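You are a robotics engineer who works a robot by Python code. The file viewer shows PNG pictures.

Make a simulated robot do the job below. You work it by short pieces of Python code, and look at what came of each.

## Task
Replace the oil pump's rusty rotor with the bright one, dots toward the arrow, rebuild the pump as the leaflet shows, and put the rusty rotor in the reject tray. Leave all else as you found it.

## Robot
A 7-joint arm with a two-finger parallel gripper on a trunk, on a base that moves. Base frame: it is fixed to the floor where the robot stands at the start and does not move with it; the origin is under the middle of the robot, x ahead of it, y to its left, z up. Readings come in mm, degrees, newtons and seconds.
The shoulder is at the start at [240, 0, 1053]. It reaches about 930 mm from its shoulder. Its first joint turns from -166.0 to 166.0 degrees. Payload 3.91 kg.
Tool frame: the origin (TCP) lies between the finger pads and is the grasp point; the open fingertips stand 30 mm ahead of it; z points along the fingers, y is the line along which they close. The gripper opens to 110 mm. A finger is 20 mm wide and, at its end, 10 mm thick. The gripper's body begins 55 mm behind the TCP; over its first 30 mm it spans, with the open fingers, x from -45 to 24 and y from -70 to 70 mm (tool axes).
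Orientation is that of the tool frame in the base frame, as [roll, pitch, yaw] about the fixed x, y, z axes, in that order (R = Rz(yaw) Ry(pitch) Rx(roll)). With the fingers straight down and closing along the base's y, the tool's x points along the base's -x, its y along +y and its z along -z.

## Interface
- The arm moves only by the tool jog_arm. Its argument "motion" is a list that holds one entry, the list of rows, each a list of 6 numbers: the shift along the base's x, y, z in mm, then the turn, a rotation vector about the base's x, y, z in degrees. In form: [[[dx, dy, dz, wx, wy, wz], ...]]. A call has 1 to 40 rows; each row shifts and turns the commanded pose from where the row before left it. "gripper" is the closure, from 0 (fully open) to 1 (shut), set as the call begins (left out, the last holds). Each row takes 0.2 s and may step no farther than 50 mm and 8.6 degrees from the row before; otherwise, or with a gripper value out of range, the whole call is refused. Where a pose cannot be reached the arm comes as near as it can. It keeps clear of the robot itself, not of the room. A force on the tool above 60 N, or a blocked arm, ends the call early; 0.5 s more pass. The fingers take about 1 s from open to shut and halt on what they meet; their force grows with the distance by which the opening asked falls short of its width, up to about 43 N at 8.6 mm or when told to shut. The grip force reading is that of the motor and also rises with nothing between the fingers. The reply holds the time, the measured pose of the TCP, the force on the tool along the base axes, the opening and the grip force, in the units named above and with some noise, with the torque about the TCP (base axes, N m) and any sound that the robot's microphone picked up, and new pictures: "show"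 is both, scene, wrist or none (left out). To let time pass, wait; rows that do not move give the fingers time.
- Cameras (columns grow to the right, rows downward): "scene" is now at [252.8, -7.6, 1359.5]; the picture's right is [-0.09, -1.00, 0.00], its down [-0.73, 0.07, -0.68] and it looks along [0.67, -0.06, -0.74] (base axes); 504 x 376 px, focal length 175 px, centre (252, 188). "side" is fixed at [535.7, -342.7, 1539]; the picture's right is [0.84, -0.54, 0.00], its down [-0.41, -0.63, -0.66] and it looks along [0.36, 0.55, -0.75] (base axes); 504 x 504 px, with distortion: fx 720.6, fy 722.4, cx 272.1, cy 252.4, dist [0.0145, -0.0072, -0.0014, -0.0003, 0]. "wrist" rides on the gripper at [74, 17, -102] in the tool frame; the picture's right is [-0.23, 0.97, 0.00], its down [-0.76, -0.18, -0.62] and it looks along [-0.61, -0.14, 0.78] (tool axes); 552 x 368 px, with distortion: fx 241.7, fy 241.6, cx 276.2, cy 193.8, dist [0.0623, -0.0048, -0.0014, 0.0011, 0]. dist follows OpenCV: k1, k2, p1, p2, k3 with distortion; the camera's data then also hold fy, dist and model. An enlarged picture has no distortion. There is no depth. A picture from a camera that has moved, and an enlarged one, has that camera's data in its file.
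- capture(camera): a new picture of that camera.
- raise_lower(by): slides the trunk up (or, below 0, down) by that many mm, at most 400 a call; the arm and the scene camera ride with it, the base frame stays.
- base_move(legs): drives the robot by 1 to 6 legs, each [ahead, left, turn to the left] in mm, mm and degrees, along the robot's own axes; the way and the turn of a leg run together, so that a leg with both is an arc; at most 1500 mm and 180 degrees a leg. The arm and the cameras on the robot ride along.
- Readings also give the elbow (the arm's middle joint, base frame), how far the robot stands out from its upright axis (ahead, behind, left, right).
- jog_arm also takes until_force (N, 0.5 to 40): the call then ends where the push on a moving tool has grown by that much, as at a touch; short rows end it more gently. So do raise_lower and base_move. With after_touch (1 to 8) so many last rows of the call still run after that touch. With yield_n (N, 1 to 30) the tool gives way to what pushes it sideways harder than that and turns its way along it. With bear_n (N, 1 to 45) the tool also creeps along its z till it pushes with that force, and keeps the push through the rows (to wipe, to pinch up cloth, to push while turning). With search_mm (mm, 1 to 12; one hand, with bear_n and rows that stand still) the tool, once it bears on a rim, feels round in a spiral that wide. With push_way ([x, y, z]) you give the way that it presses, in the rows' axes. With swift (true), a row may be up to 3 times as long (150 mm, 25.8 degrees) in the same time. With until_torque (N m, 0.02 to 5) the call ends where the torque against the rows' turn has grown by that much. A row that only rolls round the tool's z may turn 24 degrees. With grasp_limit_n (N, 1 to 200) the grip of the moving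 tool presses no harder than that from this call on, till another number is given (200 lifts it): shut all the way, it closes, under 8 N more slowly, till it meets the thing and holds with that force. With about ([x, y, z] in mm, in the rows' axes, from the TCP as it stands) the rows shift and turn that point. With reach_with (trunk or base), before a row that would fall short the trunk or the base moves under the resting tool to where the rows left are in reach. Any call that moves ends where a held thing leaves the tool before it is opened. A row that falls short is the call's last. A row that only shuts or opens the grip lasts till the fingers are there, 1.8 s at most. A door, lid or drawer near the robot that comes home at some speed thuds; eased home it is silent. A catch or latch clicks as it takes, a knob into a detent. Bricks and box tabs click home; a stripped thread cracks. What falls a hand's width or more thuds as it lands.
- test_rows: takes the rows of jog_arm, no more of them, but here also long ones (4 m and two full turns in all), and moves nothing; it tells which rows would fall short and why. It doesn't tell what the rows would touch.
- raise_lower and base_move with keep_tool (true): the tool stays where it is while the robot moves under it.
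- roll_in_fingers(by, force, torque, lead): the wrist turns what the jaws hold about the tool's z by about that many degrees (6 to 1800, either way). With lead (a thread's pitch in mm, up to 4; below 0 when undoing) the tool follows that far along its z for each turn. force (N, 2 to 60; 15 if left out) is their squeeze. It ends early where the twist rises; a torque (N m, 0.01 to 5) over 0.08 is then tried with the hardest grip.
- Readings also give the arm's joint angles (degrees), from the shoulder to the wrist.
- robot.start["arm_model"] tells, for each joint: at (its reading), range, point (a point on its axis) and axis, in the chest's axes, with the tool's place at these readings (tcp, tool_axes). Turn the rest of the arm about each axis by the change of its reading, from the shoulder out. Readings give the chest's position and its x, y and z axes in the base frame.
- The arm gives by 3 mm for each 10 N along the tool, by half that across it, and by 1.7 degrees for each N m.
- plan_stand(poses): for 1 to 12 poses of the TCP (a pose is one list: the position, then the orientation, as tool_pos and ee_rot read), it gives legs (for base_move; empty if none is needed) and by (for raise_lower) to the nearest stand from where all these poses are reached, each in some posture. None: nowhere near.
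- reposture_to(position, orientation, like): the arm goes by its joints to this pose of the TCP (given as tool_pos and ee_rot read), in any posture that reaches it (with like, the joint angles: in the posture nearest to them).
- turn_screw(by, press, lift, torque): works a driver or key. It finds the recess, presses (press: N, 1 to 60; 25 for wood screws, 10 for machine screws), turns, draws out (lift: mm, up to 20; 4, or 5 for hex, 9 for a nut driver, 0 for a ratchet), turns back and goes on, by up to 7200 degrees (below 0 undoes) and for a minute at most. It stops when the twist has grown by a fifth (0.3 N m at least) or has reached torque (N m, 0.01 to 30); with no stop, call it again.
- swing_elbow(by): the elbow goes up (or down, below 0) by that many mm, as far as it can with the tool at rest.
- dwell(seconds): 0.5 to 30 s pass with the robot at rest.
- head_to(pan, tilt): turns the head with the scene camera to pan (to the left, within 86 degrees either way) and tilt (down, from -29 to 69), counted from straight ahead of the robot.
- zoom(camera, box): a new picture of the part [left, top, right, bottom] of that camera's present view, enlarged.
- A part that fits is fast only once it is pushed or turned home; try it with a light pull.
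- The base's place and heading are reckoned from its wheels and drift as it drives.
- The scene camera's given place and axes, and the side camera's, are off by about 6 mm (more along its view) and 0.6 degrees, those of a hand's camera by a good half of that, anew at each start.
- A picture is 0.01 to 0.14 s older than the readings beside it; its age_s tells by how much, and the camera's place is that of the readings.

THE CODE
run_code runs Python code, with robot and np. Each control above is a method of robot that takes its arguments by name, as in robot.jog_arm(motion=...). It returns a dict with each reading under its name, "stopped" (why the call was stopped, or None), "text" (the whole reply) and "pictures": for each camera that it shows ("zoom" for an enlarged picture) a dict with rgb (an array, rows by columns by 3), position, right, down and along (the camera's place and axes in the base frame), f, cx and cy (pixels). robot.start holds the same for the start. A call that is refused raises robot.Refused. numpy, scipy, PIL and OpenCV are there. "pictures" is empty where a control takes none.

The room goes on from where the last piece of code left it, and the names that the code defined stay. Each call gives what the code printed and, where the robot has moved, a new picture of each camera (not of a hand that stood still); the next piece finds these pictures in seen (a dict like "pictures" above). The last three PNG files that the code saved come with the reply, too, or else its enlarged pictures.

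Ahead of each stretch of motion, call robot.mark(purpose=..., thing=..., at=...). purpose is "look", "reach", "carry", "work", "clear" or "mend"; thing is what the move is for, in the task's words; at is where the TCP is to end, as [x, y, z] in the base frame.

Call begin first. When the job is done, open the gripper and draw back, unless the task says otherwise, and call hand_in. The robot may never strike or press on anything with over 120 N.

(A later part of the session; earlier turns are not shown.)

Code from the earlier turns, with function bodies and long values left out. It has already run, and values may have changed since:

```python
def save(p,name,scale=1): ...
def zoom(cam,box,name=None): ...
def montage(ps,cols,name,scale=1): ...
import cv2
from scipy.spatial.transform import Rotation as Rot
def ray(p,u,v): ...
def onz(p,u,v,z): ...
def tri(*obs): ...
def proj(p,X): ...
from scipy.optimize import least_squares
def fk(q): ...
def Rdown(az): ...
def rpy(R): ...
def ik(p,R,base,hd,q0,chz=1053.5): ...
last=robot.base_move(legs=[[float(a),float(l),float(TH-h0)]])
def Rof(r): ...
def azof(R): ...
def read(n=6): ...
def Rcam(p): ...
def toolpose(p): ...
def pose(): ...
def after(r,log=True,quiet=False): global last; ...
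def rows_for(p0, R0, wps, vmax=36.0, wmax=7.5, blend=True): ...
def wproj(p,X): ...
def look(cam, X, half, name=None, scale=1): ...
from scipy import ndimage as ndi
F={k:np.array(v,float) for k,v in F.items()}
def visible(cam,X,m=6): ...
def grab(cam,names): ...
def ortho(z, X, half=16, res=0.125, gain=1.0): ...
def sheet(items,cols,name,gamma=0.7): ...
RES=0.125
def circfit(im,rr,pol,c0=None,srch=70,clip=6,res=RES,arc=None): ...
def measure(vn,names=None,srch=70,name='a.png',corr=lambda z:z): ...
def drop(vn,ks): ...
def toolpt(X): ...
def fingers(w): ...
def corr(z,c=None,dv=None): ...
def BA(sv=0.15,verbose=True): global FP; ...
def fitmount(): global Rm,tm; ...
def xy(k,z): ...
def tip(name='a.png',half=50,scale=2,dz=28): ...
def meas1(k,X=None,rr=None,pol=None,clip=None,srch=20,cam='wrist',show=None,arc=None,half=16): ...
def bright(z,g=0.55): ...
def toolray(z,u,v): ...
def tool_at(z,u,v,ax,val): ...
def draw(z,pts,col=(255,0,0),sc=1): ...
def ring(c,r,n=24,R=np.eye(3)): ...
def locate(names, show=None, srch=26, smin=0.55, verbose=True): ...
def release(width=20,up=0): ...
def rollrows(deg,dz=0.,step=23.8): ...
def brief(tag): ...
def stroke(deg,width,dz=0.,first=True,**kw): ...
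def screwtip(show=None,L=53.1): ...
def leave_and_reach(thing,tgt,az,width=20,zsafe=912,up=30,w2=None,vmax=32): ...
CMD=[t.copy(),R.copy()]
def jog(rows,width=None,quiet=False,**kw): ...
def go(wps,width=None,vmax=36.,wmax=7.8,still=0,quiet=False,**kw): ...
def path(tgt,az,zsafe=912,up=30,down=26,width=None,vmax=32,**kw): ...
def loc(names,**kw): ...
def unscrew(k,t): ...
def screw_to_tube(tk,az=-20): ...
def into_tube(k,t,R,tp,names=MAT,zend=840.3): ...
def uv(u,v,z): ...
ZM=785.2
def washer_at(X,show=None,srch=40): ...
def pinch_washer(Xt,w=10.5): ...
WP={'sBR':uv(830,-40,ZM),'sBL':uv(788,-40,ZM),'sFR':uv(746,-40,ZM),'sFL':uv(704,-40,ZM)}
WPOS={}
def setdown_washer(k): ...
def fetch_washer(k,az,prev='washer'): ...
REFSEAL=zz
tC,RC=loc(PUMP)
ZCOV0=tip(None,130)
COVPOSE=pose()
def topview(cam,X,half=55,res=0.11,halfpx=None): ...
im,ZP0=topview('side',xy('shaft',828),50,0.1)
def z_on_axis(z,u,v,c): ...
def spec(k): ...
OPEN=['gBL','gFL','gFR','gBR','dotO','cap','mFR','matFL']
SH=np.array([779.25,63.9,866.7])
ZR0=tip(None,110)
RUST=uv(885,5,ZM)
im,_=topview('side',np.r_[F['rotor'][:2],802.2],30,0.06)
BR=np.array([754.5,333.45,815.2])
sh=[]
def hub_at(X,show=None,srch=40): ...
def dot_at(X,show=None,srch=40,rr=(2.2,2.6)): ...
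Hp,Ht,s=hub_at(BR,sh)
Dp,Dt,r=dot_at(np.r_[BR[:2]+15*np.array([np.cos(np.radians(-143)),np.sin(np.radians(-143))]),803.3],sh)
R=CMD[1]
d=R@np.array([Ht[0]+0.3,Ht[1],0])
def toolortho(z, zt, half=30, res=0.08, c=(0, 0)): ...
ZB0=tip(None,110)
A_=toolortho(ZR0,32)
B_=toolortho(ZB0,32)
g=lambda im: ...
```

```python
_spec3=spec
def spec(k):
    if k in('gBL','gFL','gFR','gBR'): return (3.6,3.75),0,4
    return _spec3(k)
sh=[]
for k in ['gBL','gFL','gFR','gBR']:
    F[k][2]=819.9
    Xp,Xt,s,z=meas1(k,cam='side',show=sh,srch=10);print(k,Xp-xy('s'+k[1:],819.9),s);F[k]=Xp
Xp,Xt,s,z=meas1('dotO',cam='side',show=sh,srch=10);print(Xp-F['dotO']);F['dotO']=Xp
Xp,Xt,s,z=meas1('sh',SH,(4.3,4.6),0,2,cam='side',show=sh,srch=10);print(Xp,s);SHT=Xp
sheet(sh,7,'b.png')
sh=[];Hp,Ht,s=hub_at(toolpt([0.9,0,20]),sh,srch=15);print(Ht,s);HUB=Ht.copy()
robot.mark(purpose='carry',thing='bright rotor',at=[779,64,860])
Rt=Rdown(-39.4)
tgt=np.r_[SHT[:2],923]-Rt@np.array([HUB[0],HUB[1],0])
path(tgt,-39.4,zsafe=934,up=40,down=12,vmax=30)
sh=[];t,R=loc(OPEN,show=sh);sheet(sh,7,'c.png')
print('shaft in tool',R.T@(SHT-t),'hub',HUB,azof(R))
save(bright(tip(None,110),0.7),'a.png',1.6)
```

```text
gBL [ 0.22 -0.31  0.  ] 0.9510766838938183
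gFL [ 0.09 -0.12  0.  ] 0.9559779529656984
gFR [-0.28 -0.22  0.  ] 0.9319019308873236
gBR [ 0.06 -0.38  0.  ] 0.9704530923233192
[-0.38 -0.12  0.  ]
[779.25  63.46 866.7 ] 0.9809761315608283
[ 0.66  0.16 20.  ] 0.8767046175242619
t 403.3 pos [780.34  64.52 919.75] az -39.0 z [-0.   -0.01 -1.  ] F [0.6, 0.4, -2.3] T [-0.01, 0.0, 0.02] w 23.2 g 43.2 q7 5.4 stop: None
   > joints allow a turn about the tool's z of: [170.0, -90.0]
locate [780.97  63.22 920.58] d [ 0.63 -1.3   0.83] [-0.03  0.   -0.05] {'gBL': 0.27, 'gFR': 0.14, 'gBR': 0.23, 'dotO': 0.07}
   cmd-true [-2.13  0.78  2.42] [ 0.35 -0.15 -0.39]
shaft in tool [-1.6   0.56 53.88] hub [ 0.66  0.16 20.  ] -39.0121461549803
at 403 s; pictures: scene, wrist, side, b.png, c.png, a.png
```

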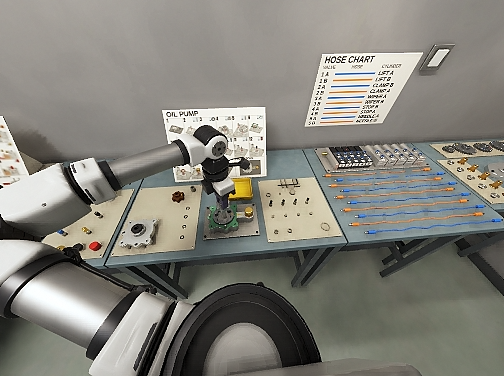

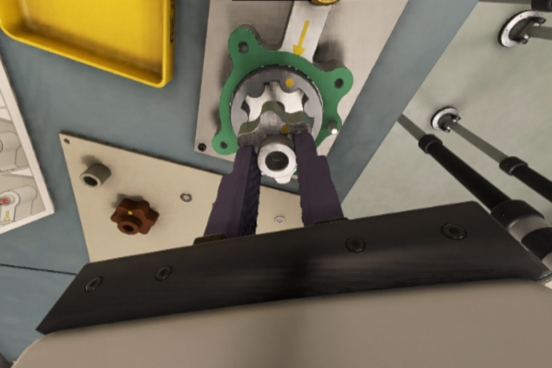

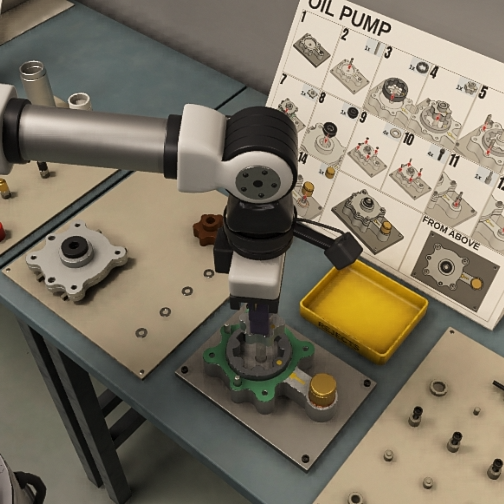

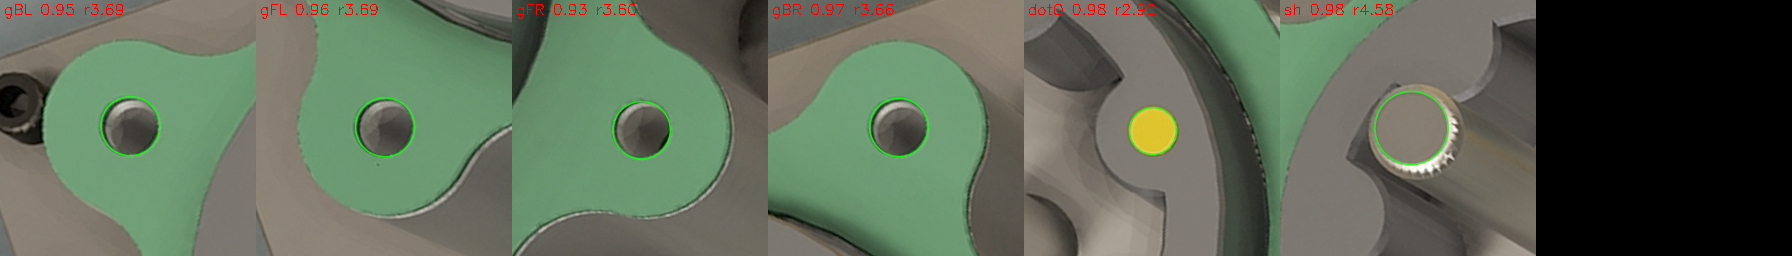

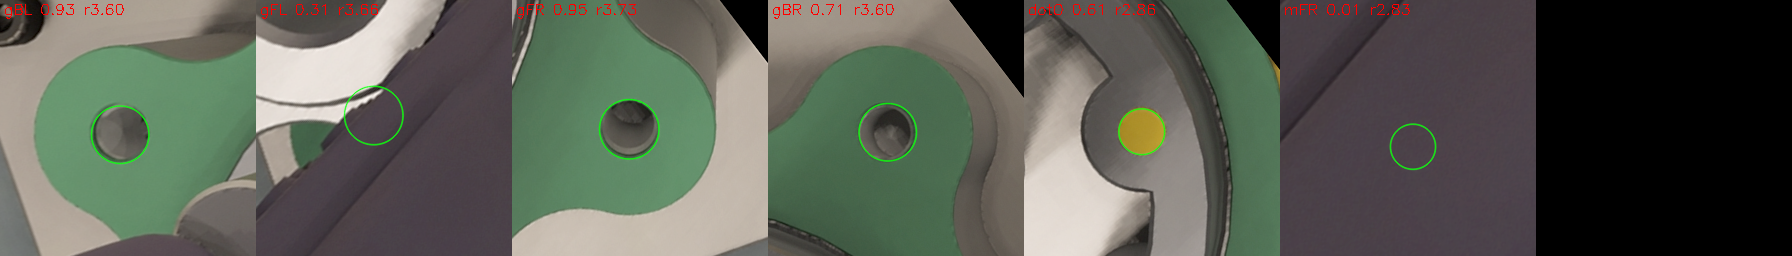

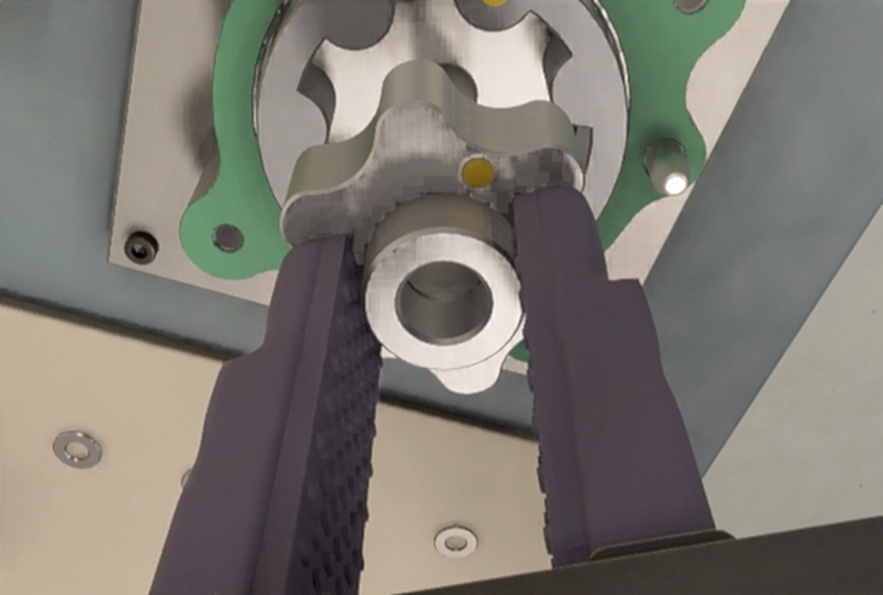

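```python
d=SHT-(t+R@np.array([HUB[0],HUB[1],50]))
rv=Rot.from_matrix(Rdown(-39.4)@R.T).as_rotvec(degrees=True)*0.7
jog([np.r_[d[0],d[1],-1.2,rv]],quiet=True)
t,R=loc(OPEN)
d=SHT-(t+R@np.array([HUB[0],HUB[1],50]));print(d,azof(R),R[:,2])
if np.hypot(*d[:2])<1.3:
    n=int((t[2]-881-7)/4)
    jog([[d[0],d[1],-1],[0,0,-2],[0,0,-2],[0,0,-2]]+[[0,0,-(t[2]-881-7)/n]]*n,until_force=6)
save(bright(tip(None,110),0.7),'a.png',1.6)
save(bright(look('scene',xy('shaft',840),21),0.7),'c.png',1.6)
```

```text
locate [779.14  63.96 920.18] d [ 1.76 -0.8  -0.55] [-0.02 -0.02 -0.03] {'gBL': 0.22, 'gFR': 0.09, 'gBR': 0.29, 'dotO': 0.08}
   cmd-true [-0.18  0.35 -0.8 ] [ 0.09 -0.45 -0.08]
[-0.   -0.09 -3.48] -39.587789802539476 [-0.01  0.   -1.  ]
t 406.6 pos [777.9   62.69 881.  ] az -39.5 z [-0.01  0.   -1.  ] F [0.1, 0.6, -1.5] T [0.02, -0.02, 0.01] w 23.2 g 42.9 q7 4.4 stop: None
   > joints allow a turn about the tool's z of: [170.0, -160.0]
at 407 s; pictures: scene, wrist, side, a.png, c.png
```

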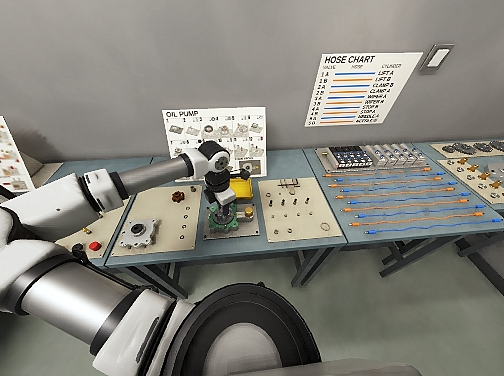

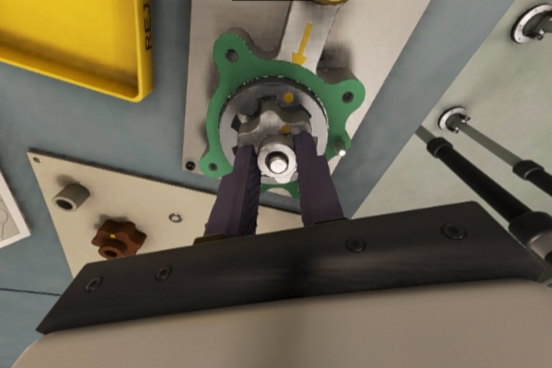

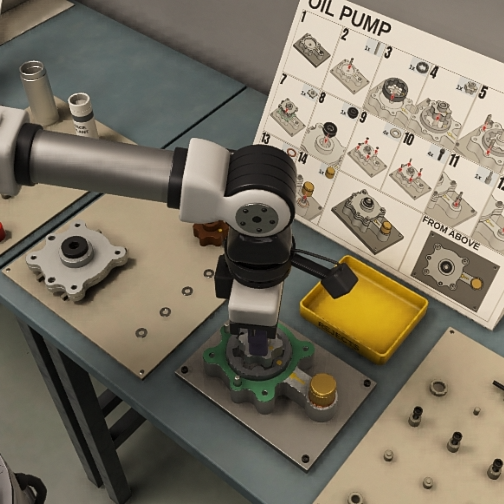

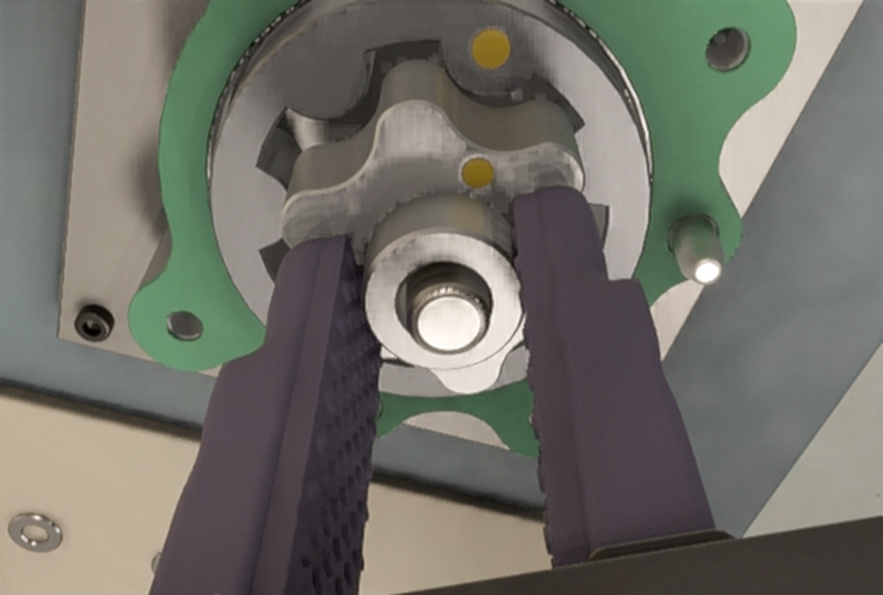

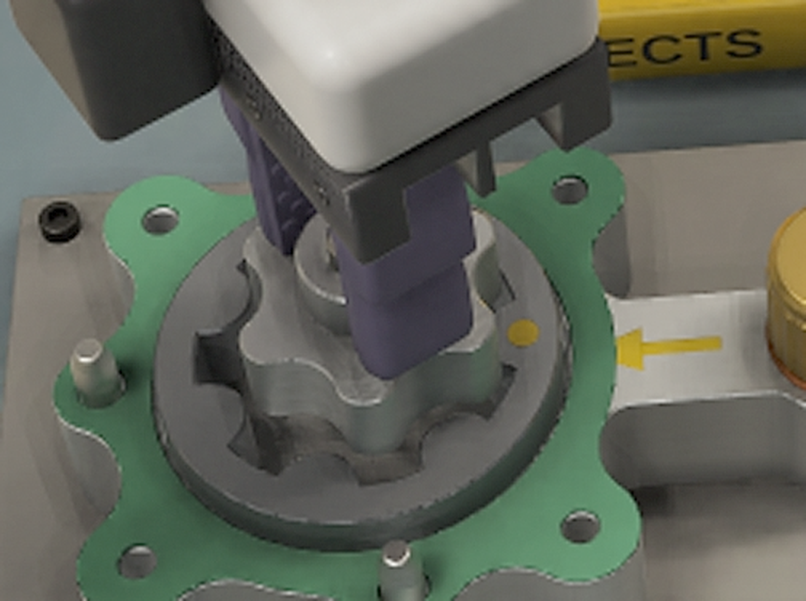

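```python
jog([[0,0,-2]]*3+[[0,0,-3]]*4+[[0,0,-1.5]]*6,until_force=6)
t,R=loc(OPEN)
ZB1=tip(None,110)
montage([bright(ZR0,0.7),bright(ZB1,0.7)],2,'a.png',1.5)
```

```text
t 409.6 pos [779.17  63.49 861.17] az -39.5 z [-0.  0. -1.] F [-0.6, -0.3, -2.1] T [0.07, -0.02, -0.03] w 23.2 g 43.0 q7 3.8 stop: stopped in row 12: the force on the tool changed by as much as was asked; the commanded pose now lies on the row's line, as far along as the tool got
   > joints allow a turn about the tool's z of: [170.0, -180.0]
   > stopped in row 12: the force on the tool changed by as much as was asked; the commanded pose now lies on the row's line, as far along as the tool got
locate [778.71  63.49 860.49] d [-0.46 -0.01 -0.67] [-0.06  0.03 -0.02] {'gBL': 0.11, 'gFR': 0.27, 'gBR': 0.14, 'dotO': 0.49}
   cmd-true [0.46 0.01 0.67] [ 0.06 -0.03  0.02]
at 410 s; pictures: scene, wrist, side, a.png
```

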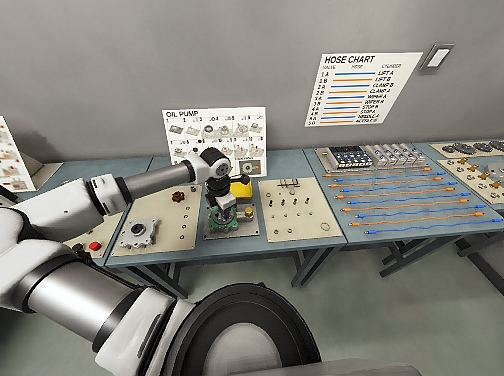

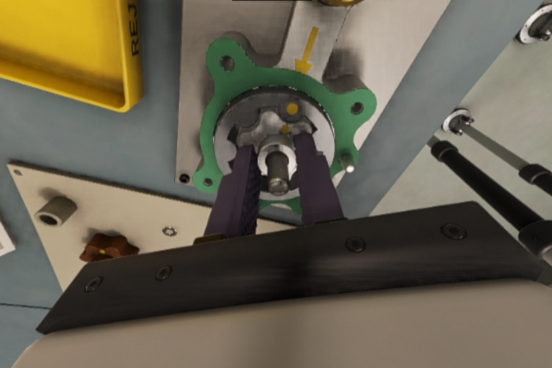

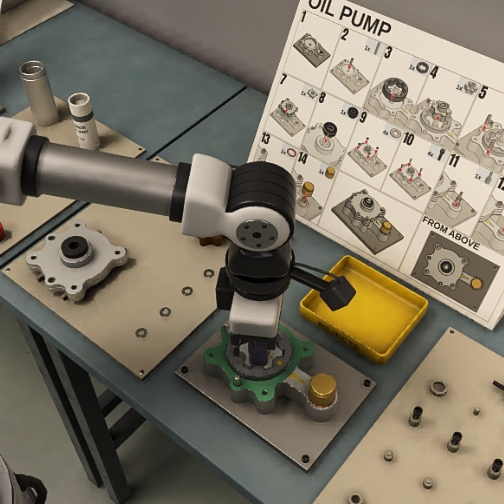

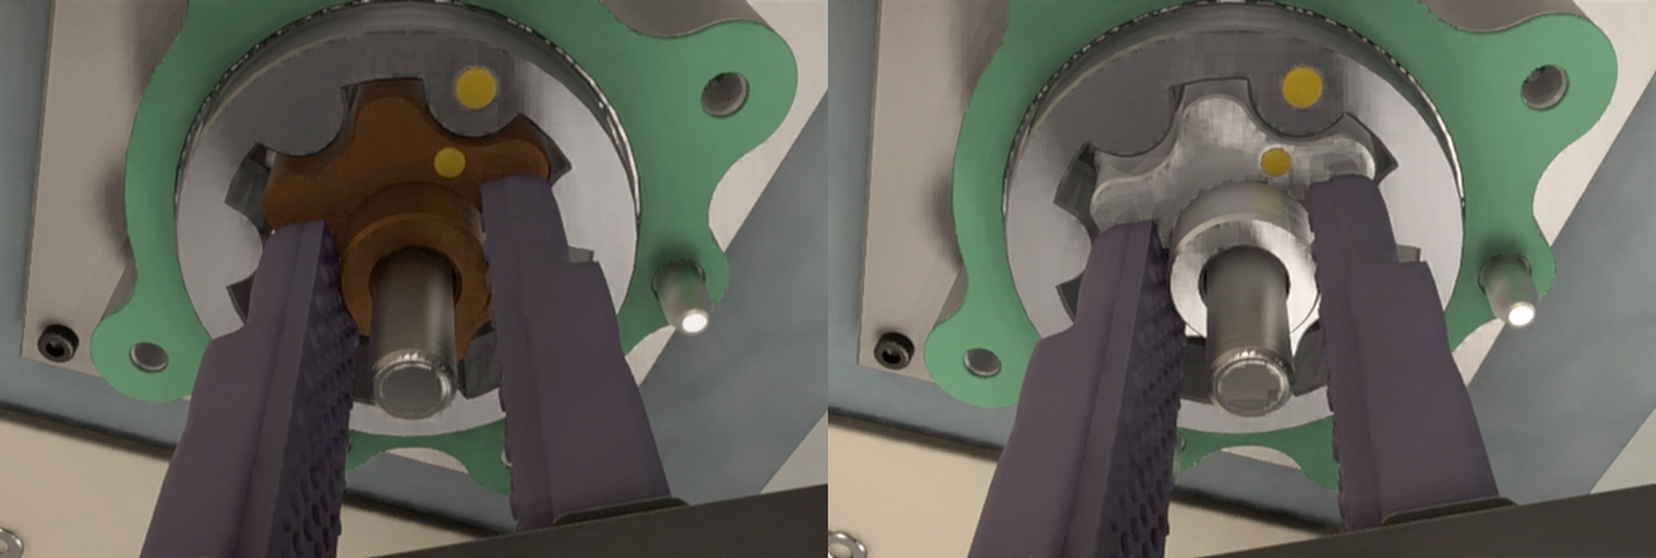

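```python
tgt=COVPOSE[0].copy();tgt[2]=843
leave_and_reach(('bright rotor','pump cover'),tgt,-38,width=36,w2=56,zsafe=905,up=44)
im,ZP1=topview('side',xy('shaft',828),50,0.1)
im0=ortho(corr(ZP0),xy('shaft',828),50,0.1)
montage([{'rgb':g(im0)},{'rgb':g(im)}],2,'a.png',0.8)
# cover holes in the tool frame, as they were when it was lifted
CH={k:RC.T@(F[k]-tC) for k in ['hBL','hFL','hFR','hBR','d1','d2']}
def cover_in_tool(dz=0.,show=None,srch=36,pred=None):
    t,R=pose();out={}
    for k,v in CH.items():
        X=t+R@((v if pred is None else pred(v))+[0,0,dz])
        rr,pol,clip=spec(k)
        Xp,Xt,s,z=meas1(k,X,rr,pol,clip,srch=srch,show=show)
        if s>0.75: out[k]=(Xt,R.T@(corr(z)['position']-t))
    def f(x):
        r=[]
        Rx=Rot.from_rotvec(x[3:],degrees=True).as_matrix()
        for k,(Xt,C) in out.items():
            P=Rx@(CH[k]-[0,0,32])+[0,0,32]+x[:3];d=Xt-C
            r+=list(((C+d*(P[2]-C[2])/d[2])-P)[:2]/0.08)
        return np.r_[r,x[3:5]/0.3]
    s=least_squares(f,np.r_[0,0,dz,0,0,0],loss='soft_l1')
    print('cover shift/turn in tool',s.x,{k:round(float(np.hypot(*s.fun[2*i:2*i+2])*0.08),2) for i,k in enumerate(out)})
    return s.x
sh=[];x=cover_in_tool(3.,sh);sheet(sh,6,'b.png')
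```

```text
t 413.5 pos [656.93 331.06 843.52] az -37.8 z [ 0.  0. -1.] F [0.8, -0.1, 0.0] T [-0.01, 0.0, -0.01] w 56.2 g 0.1 q7 49.4 stop: None
   > joints allow a turn about the tool's z of: [120.0, -220.0]
cover shift/turn in tool [ 0.06  0.53  3.8  -0.19 -0.04  0.14] {'hFL': 0.03, 'hFR': 0.04, 'hBR': 0.03, 'd1': 0.01}
at 414 s; pictures: scene, wrist, side, a.png, b.png
```

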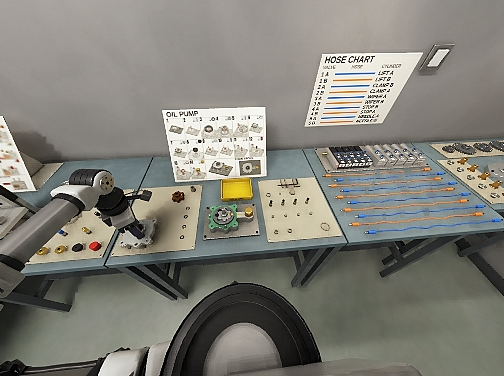

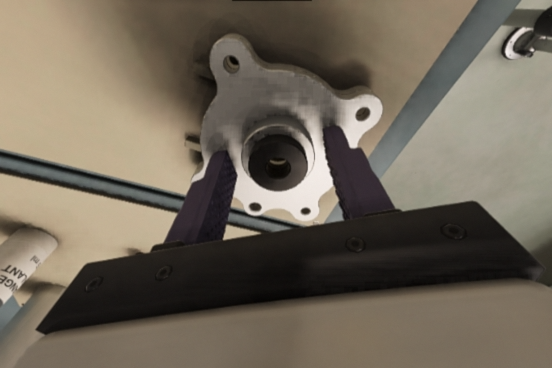

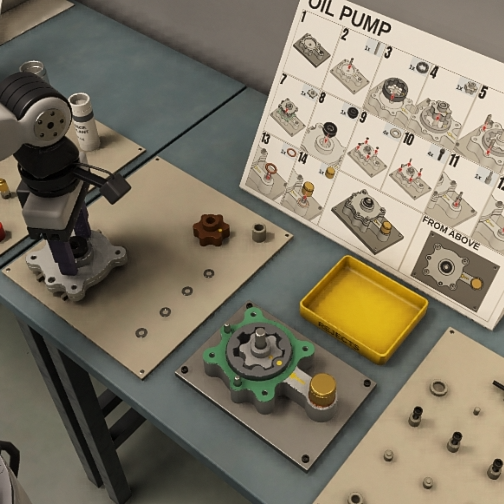

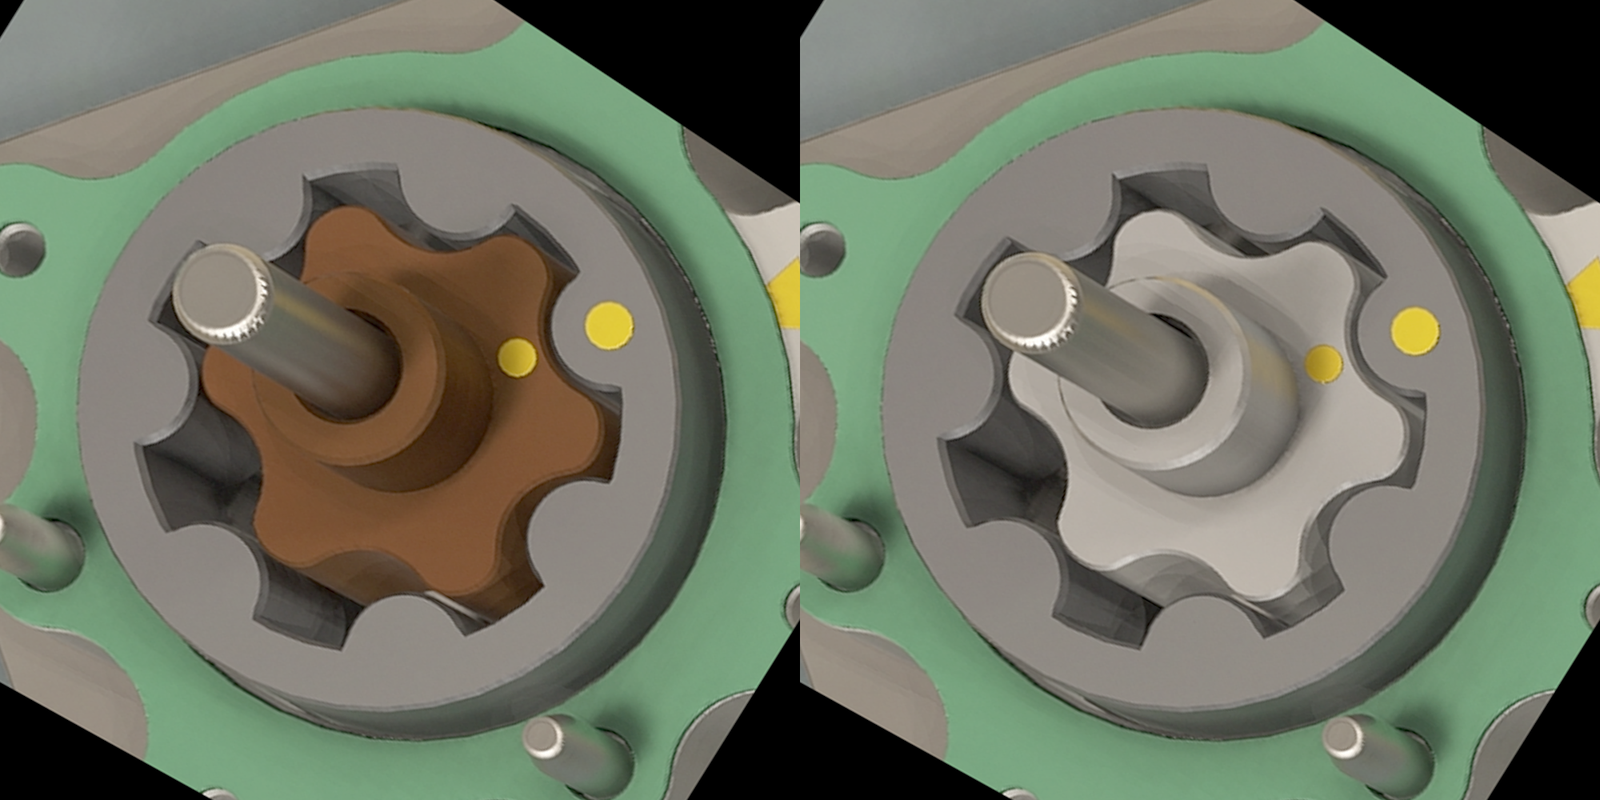

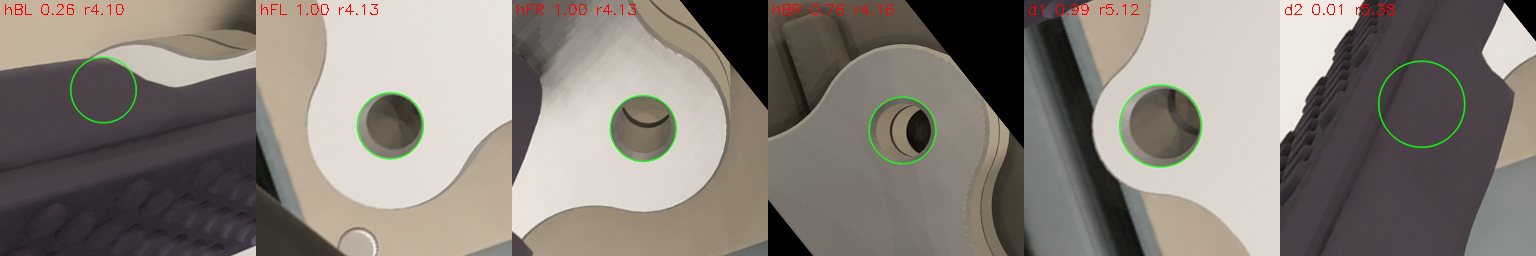

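```python
sh=[]
Xp,Xt,s,z=meas1('sh',SH,(4.3,4.6),0,2,cam='side',show=sh,srch=20);print(Xp,s);SHT=Xp
Xp,Xt,s,z=meas1('dotO',cam='side',show=sh,srch=14);print(Xp-F['dotO']);F['dotO']=Xp
R=CMD[1];jog([R@np.array([x[0],x[1],x[2]-0.2])],quiet=True)
jog([[0,0,0],[0,0,0]],width=0)
x=cover_in_tool(0.,srch=14)
def cover_target(x):
    # tool pose that puts the cover back where it was
    Rx=Rot.from_rotvec(x[3:],degrees=True).as_matrix();c=np.array([0,0,32.])
    R=RC@Rx.T;t=tC+RC@c-R@(c+x[:3])
    return t,R
tT,RT=cover_target(x);print(tT,azof(RT),RT[:,2],'orig',tC,azof(RC),RC[:,2])
robot.mark(purpose='carry',thing='pump cover',at=tT.tolist())
t0=CMD[0]
hov=tT+[0,0,56];hov[:2]+=0.5*(SHT[:2]-SH[:2])
go([(t0+[0,0,35],CMD[1]),(np.r_[t0[:2]+0.15*(hov[:2]-t0[:2]),915],RT),(np.r_[t0[:2]+0.6*(hov[:2]-t0[:2]),936],RT),(hov+[0,0,12],RT),(hov,RT)],vmax=28)
sh=[];t,R=loc(['gFR','gBR','cap','mFR','matFL'],show=sh);sheet(sh,7,'c.png')
print(t-tT,azof(R),R[:,2])
save(bright(look('scene',xy('shaft',850),26),0.7),'a.png',1.6)
```

```text
[778.19  62.49 866.7 ] 0.9925680083935935
[-0.31 -0.53  0.  ]
t 415.3 pos [655.4  331.16 841.25] az -37.8 z [ 0.  0. -1.] F [0.8, -0.6, -1.1] T [-0.09, 0.06, 0.0] w 43.5 g 42.4 q7 49.3 stop: None
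   > mean force: [0.04, -0.02, 0.38]
   > joints allow a turn about the tool's z of: [120.0, -220.0]
cover shift/turn in tool [ 0.27 -0.04 -0.22 -0.21  0.02  0.17] {'hFL': 0.03, 'hFR': 0.01, 'hBR': 0.01, 'd1': 0.03}
[779.14  64.07 867.53] -37.75901095233886 [ 0.  0. -1.] orig [779.44  64.03 867.76] -37.92696756945891 [ 0.  0. -1.]
t 418.7 pos [777.83  63.86 924.53] az -37.7 z [ 0.  0. -1.] F [-0.6, 0.0, -3.6] T [-0.01, -0.02, 0.0] w 43.5 g 43.0 q7 4.5 stop: None
   > joints allow a turn about the tool's z of: [170.0, -70.0]
locate [778.69  63.03 924.19] d [ 0.86 -0.83 -0.34] [-0.01 -0.01  0.  ] {'gFR': 0.01}
   cmd-true [-0.08  0.34 -0.66] [ 0.17 -0.02 -0.02]
[-0.45 -1.04 56.66] -37.74372008335643 [ 0.  0. -1.]
at 419 s; pictures: scene, wrist, side, c.png, a.png
```

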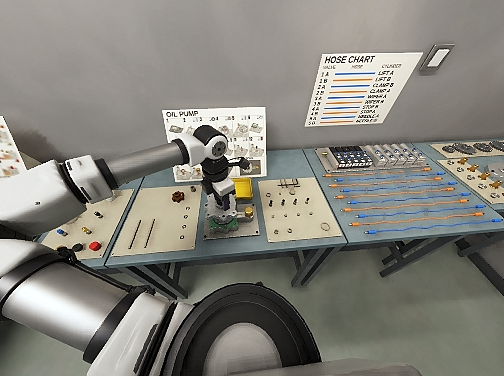

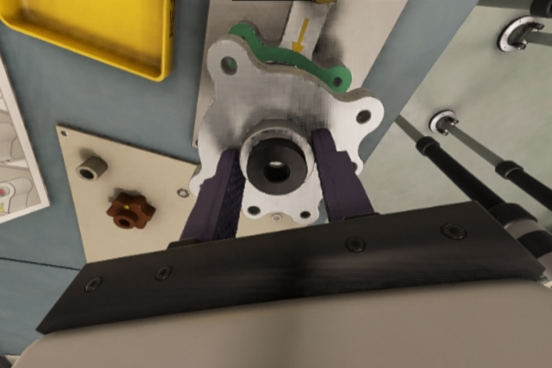

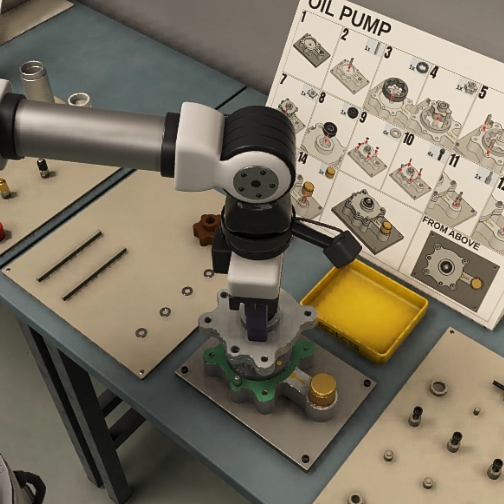

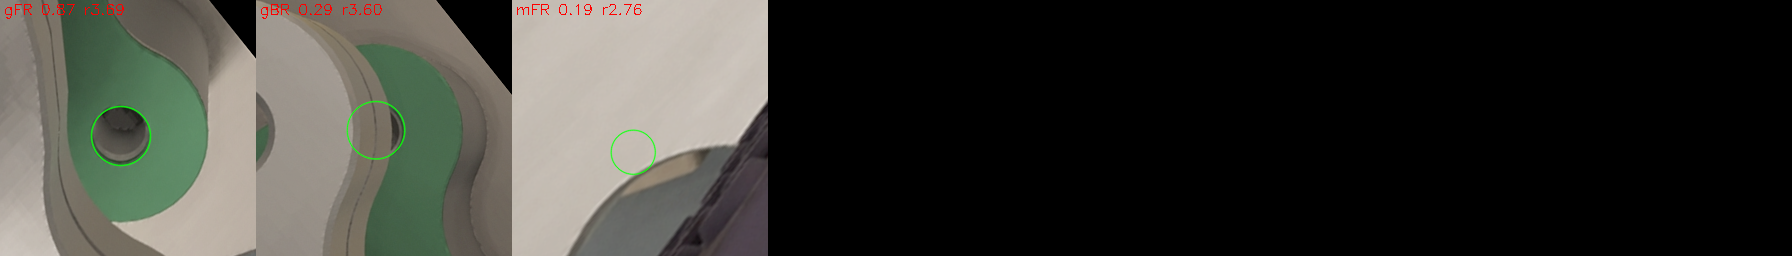

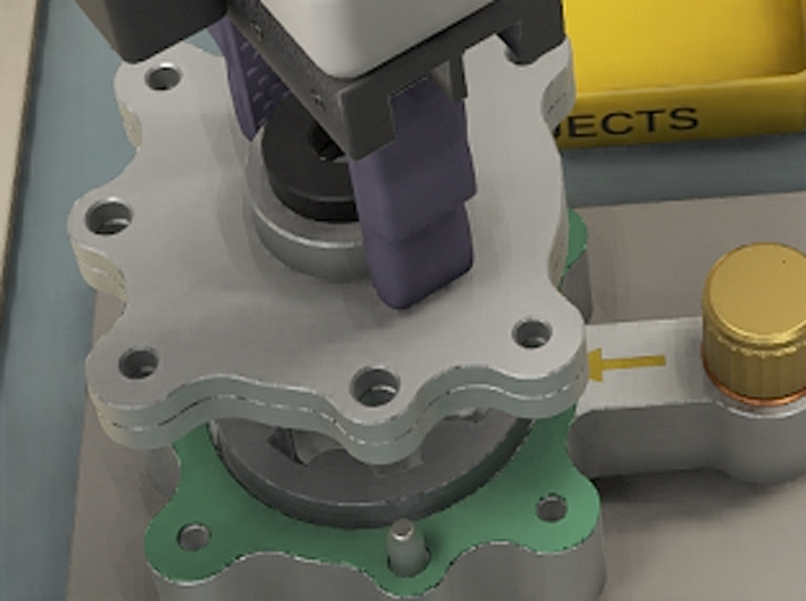

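```python
def cover_world(h,names=('hFL','hFR','d2','d1','hBL'),show=None):
    D=[]
    for k in names:
        X=F[k]+[0,0,h];rr,pol,clip=spec(k);obs=[]
        for cam in('side','scene'):
            Xp,Xt,s,z=meas1(k,X,rr,pol,clip,srch=24,cam=cam,show=show)
            if s>0.55: obs.append((corr(z),*proj(corr(z),Xp)))
        if len(obs)==2:
            P,e=tri(*obs);print(k,P-F[k],e);D.append(P-F[k])
    return np.array(D)
d=(tT+np.r_[0.5*(SHT[:2]-SH[:2]),0])-t
jog([[d[0],d[1],-5]]+[[0,0,-5]]*4+[[0,0,-2.5]]*4+[[0.3,0.4,-2.5],[0.2,0.3,-2.5]],until_force=8)
sh=[];D=cover_world(CMD[0][2]-tT[2],('hFL','hFR','d2'),sh);sheet(sh,6,'b.png')
save(bright(look('scene',xy('shaft',840),26),0.7),'a.png',1.6)
```

```text
t 421.2 pos [778.39  64.17 884.04] az -37.7 z [ 0.  0. -1.] F [0.6, -0.2, -3.6] T [-0.04, 0.01, 0.0] w 43.5 g 42.7 q7 3.3 stop: None
   > joints allow a turn about the tool's z of: [170.0, -140.0]
hFL [-0.85  0.04 16.26] [0.11, 0.11]
hFR [-1.03 -0.12 16.59] [0.1, 0.1]
d2 [-0.87  0.03 16.43] [0.13, 0.13]
at 421 s; pictures: scene, wrist, side, b.png, a.png
```

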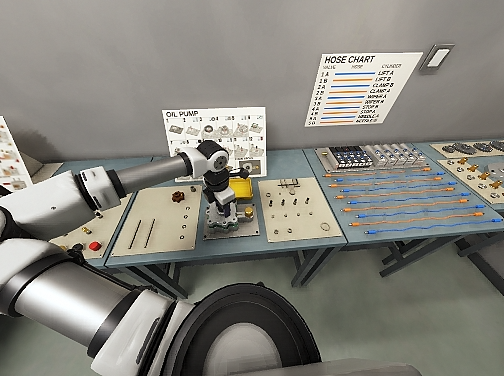

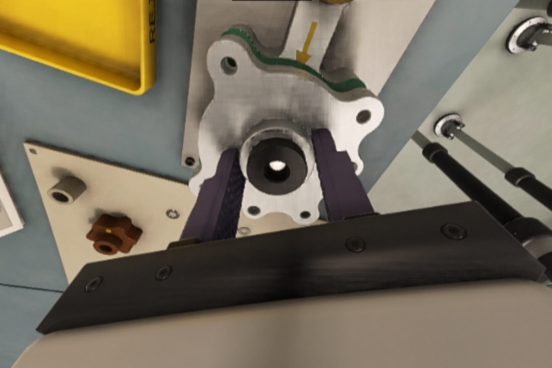

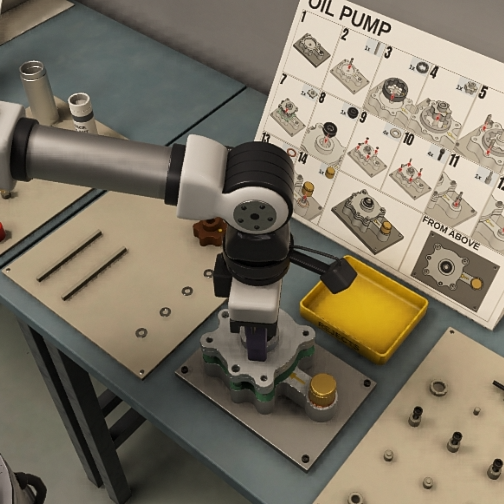

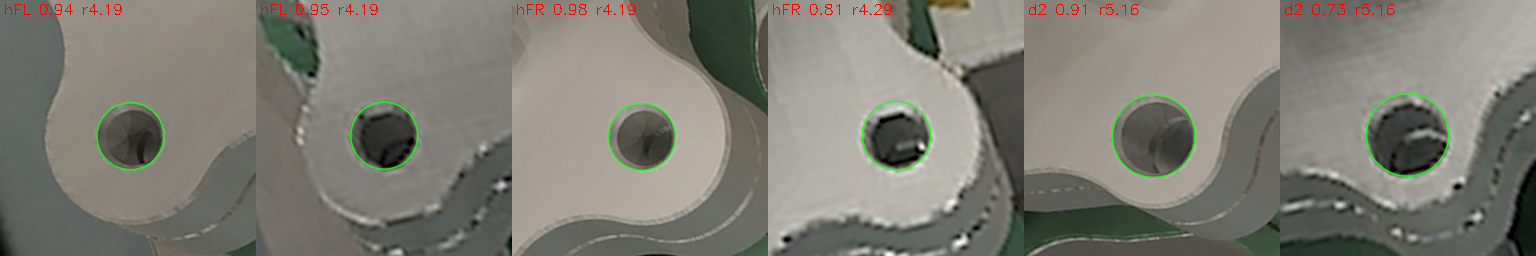

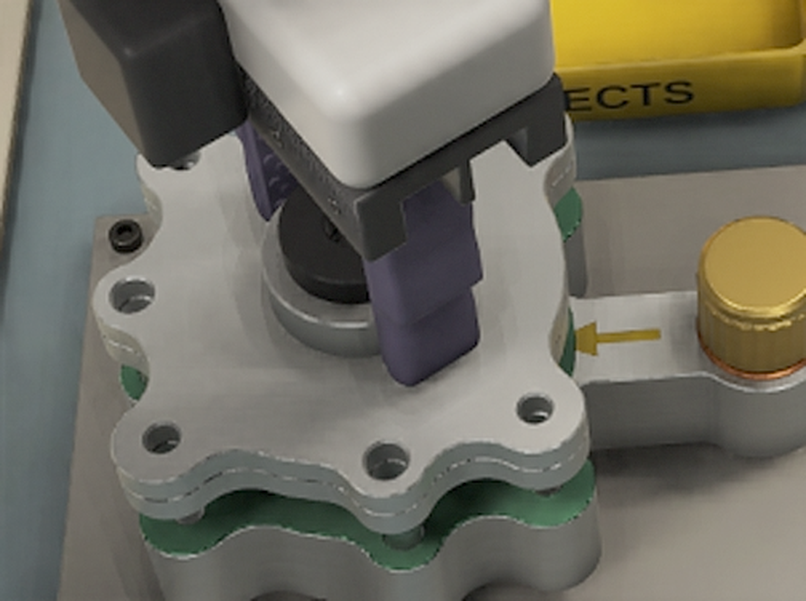

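```python
jog([[0.7,0,-1.5]]+[[0,0,-2]]*6+[[0,0,-1.3]]*8,until_force=10)
sh=[];D=cover_world(0,('hFL','hFR','d2'),sh);sheet(sh,6,'b.png')
ZCOV1=tip(None,130)
montage([bright(ZCOV0,0.7),bright(ZCOV1,0.7)],2,'a.png',1.5)
```

```text
t 424.5 pos [778.98  64.05 867.1 ] az -37.8 z [ 0.  0. -1.] F [-0.3, 0.0, -3.1] T [0.0, -0.05, 0.03] w 43.5 g 42.9 q7 2.8 stop: stopped in row 14: the force on the tool changed by as much as was asked; the commanded pose now lies on the row's line, as far along as the tool got
   > joints allow a turn about the tool's z of: [170.0, -180.0]
   > stopped in row 14: the force on the tool changed by as much as was asked; the commanded pose now lies on the row's line, as far along as the tool got
hFL [ 0.18  0.02 -0.08] [0.09, 0.09]
hFR [ 0.18  0.03 -0.43] [0.11, 0.11]
d2 [ 0.09 -0.12  0.  ] [0.04, 0.04]
at 424 s; pictures: scene, wrist, side, b.png, a.png
```

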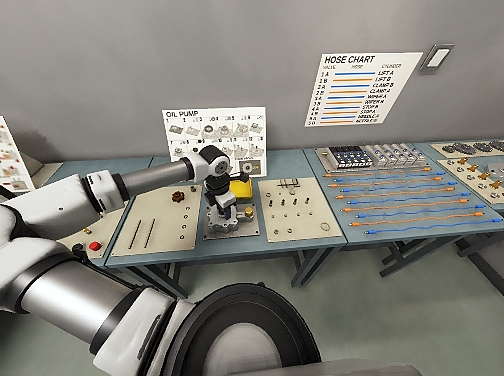

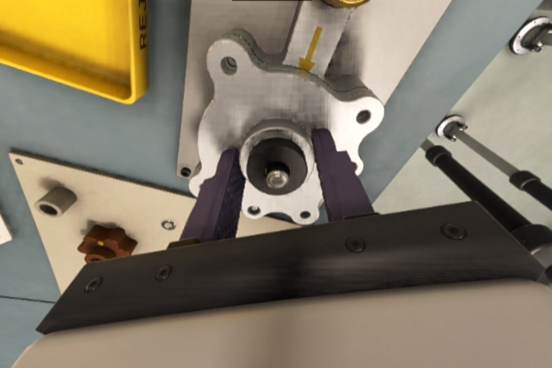

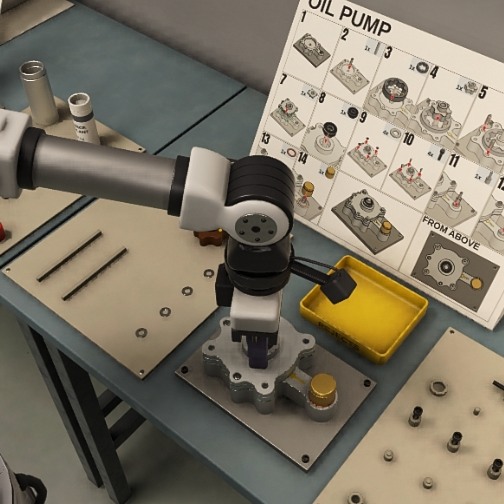

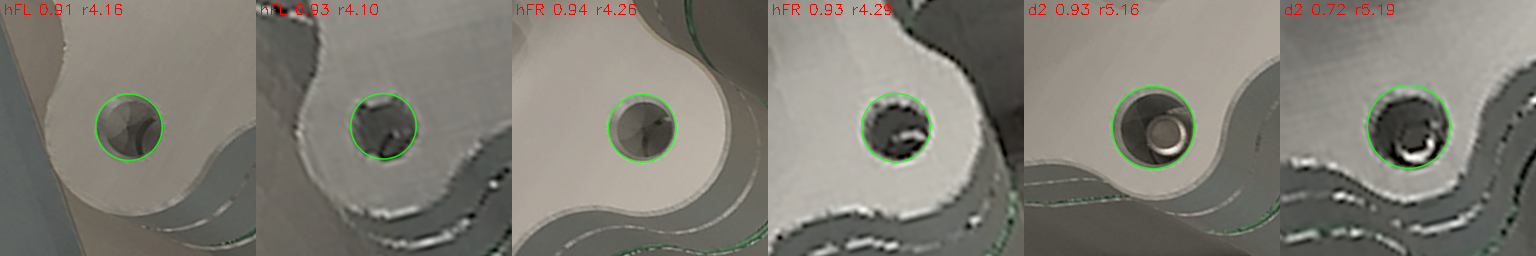

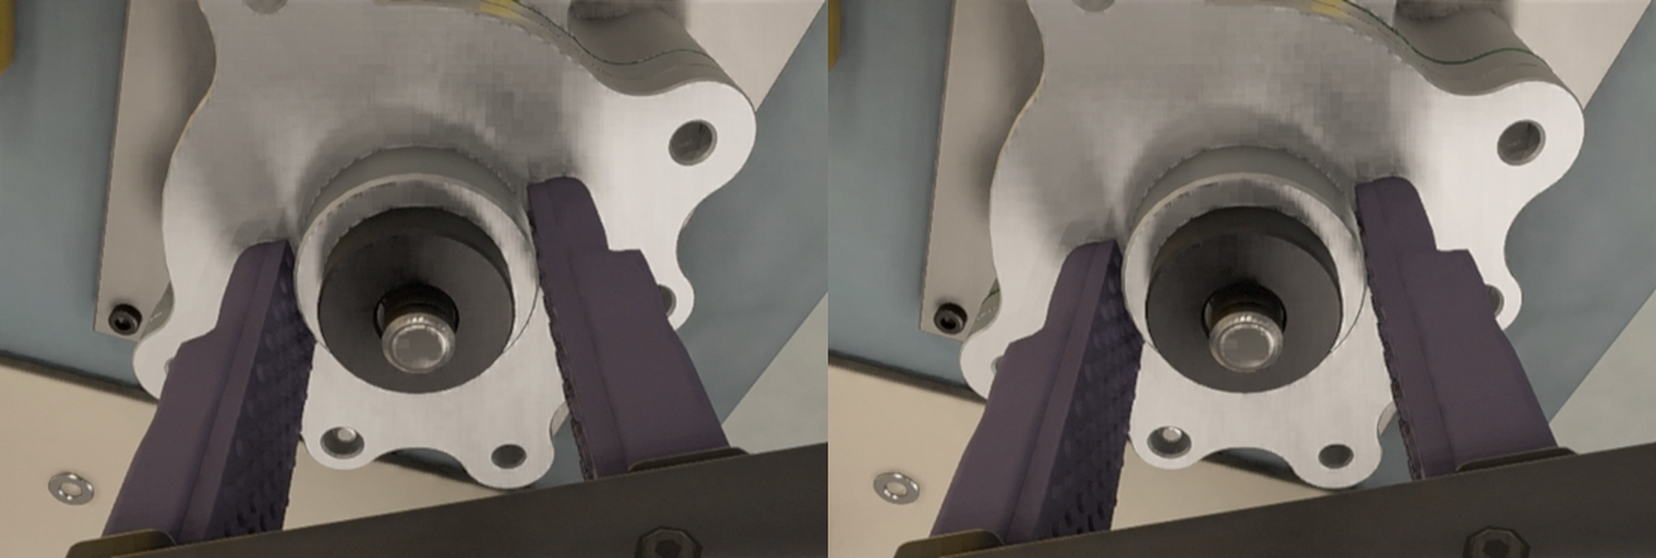

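```python
sh=[];WW={}
for k in WP:
    X=WP[k]+[0,0,1.0]
    Xp,Xt,s,z=meas1('washer',X,(7.2,7.7),0,4,srch=40,show=sh,cam='side');WW[k]=Xp;print(k,Xp-X,s,WPOS[k]-X)
sheet(sh,4,'b.png')
jog([[0,0,-0.6]],quiet=True)
leave_and_reach(('pump cover','washer'),np.r_[WW['sBR'][:2],ZM+30+6],-25,width=56,w2=24,zsafe=905,up=36)
sh=[];Xt,s=washer_at(WW['sBR'],sh);print(Xt,s)
zz=look('side',xy('shaft',850),28)
A_=ortho(corr(REFSEAL),xy('shaft',850),28,0.07);B_=ortho(corr(zz),xy('shaft',850),28,0.07)
montage([{'rgb':g(A_)},{'rgb':g(B_)}],2,'a.png')
```

```text
sBR [-1.41 -1.12  0.  ] 0.9303058360127747 [0.61 0.13 1.11]
sBL [-0.06  0.69  0.  ] 0.9076925549592798 [-0.42  0.36 -0.33]
sFR [-0.22 -0.78  0.  ] 0.8951189191028956 [-0.34 -0.62  0.92]
sFL [-0.25 -0.28  0.  ] 0.9037618556691004 [-0.89  1.2  -0.05]
t 428.5 pos [799.13 228.01 843.7 ] az -25.2 z [ 0.04  0.04 -1.  ] F [2.2, -3.3, 46.2] T [0.81, -0.68, -0.09] w 43.2 g 43.5 q7 15.0 stop: None
   > joints allow a turn about the tool's z of: [150.0, -190.0]
[ 1.93  3.05 57.48] 0.22490860300083534
at 428 s; pictures: scene, wrist, side, b.png, a.png
```

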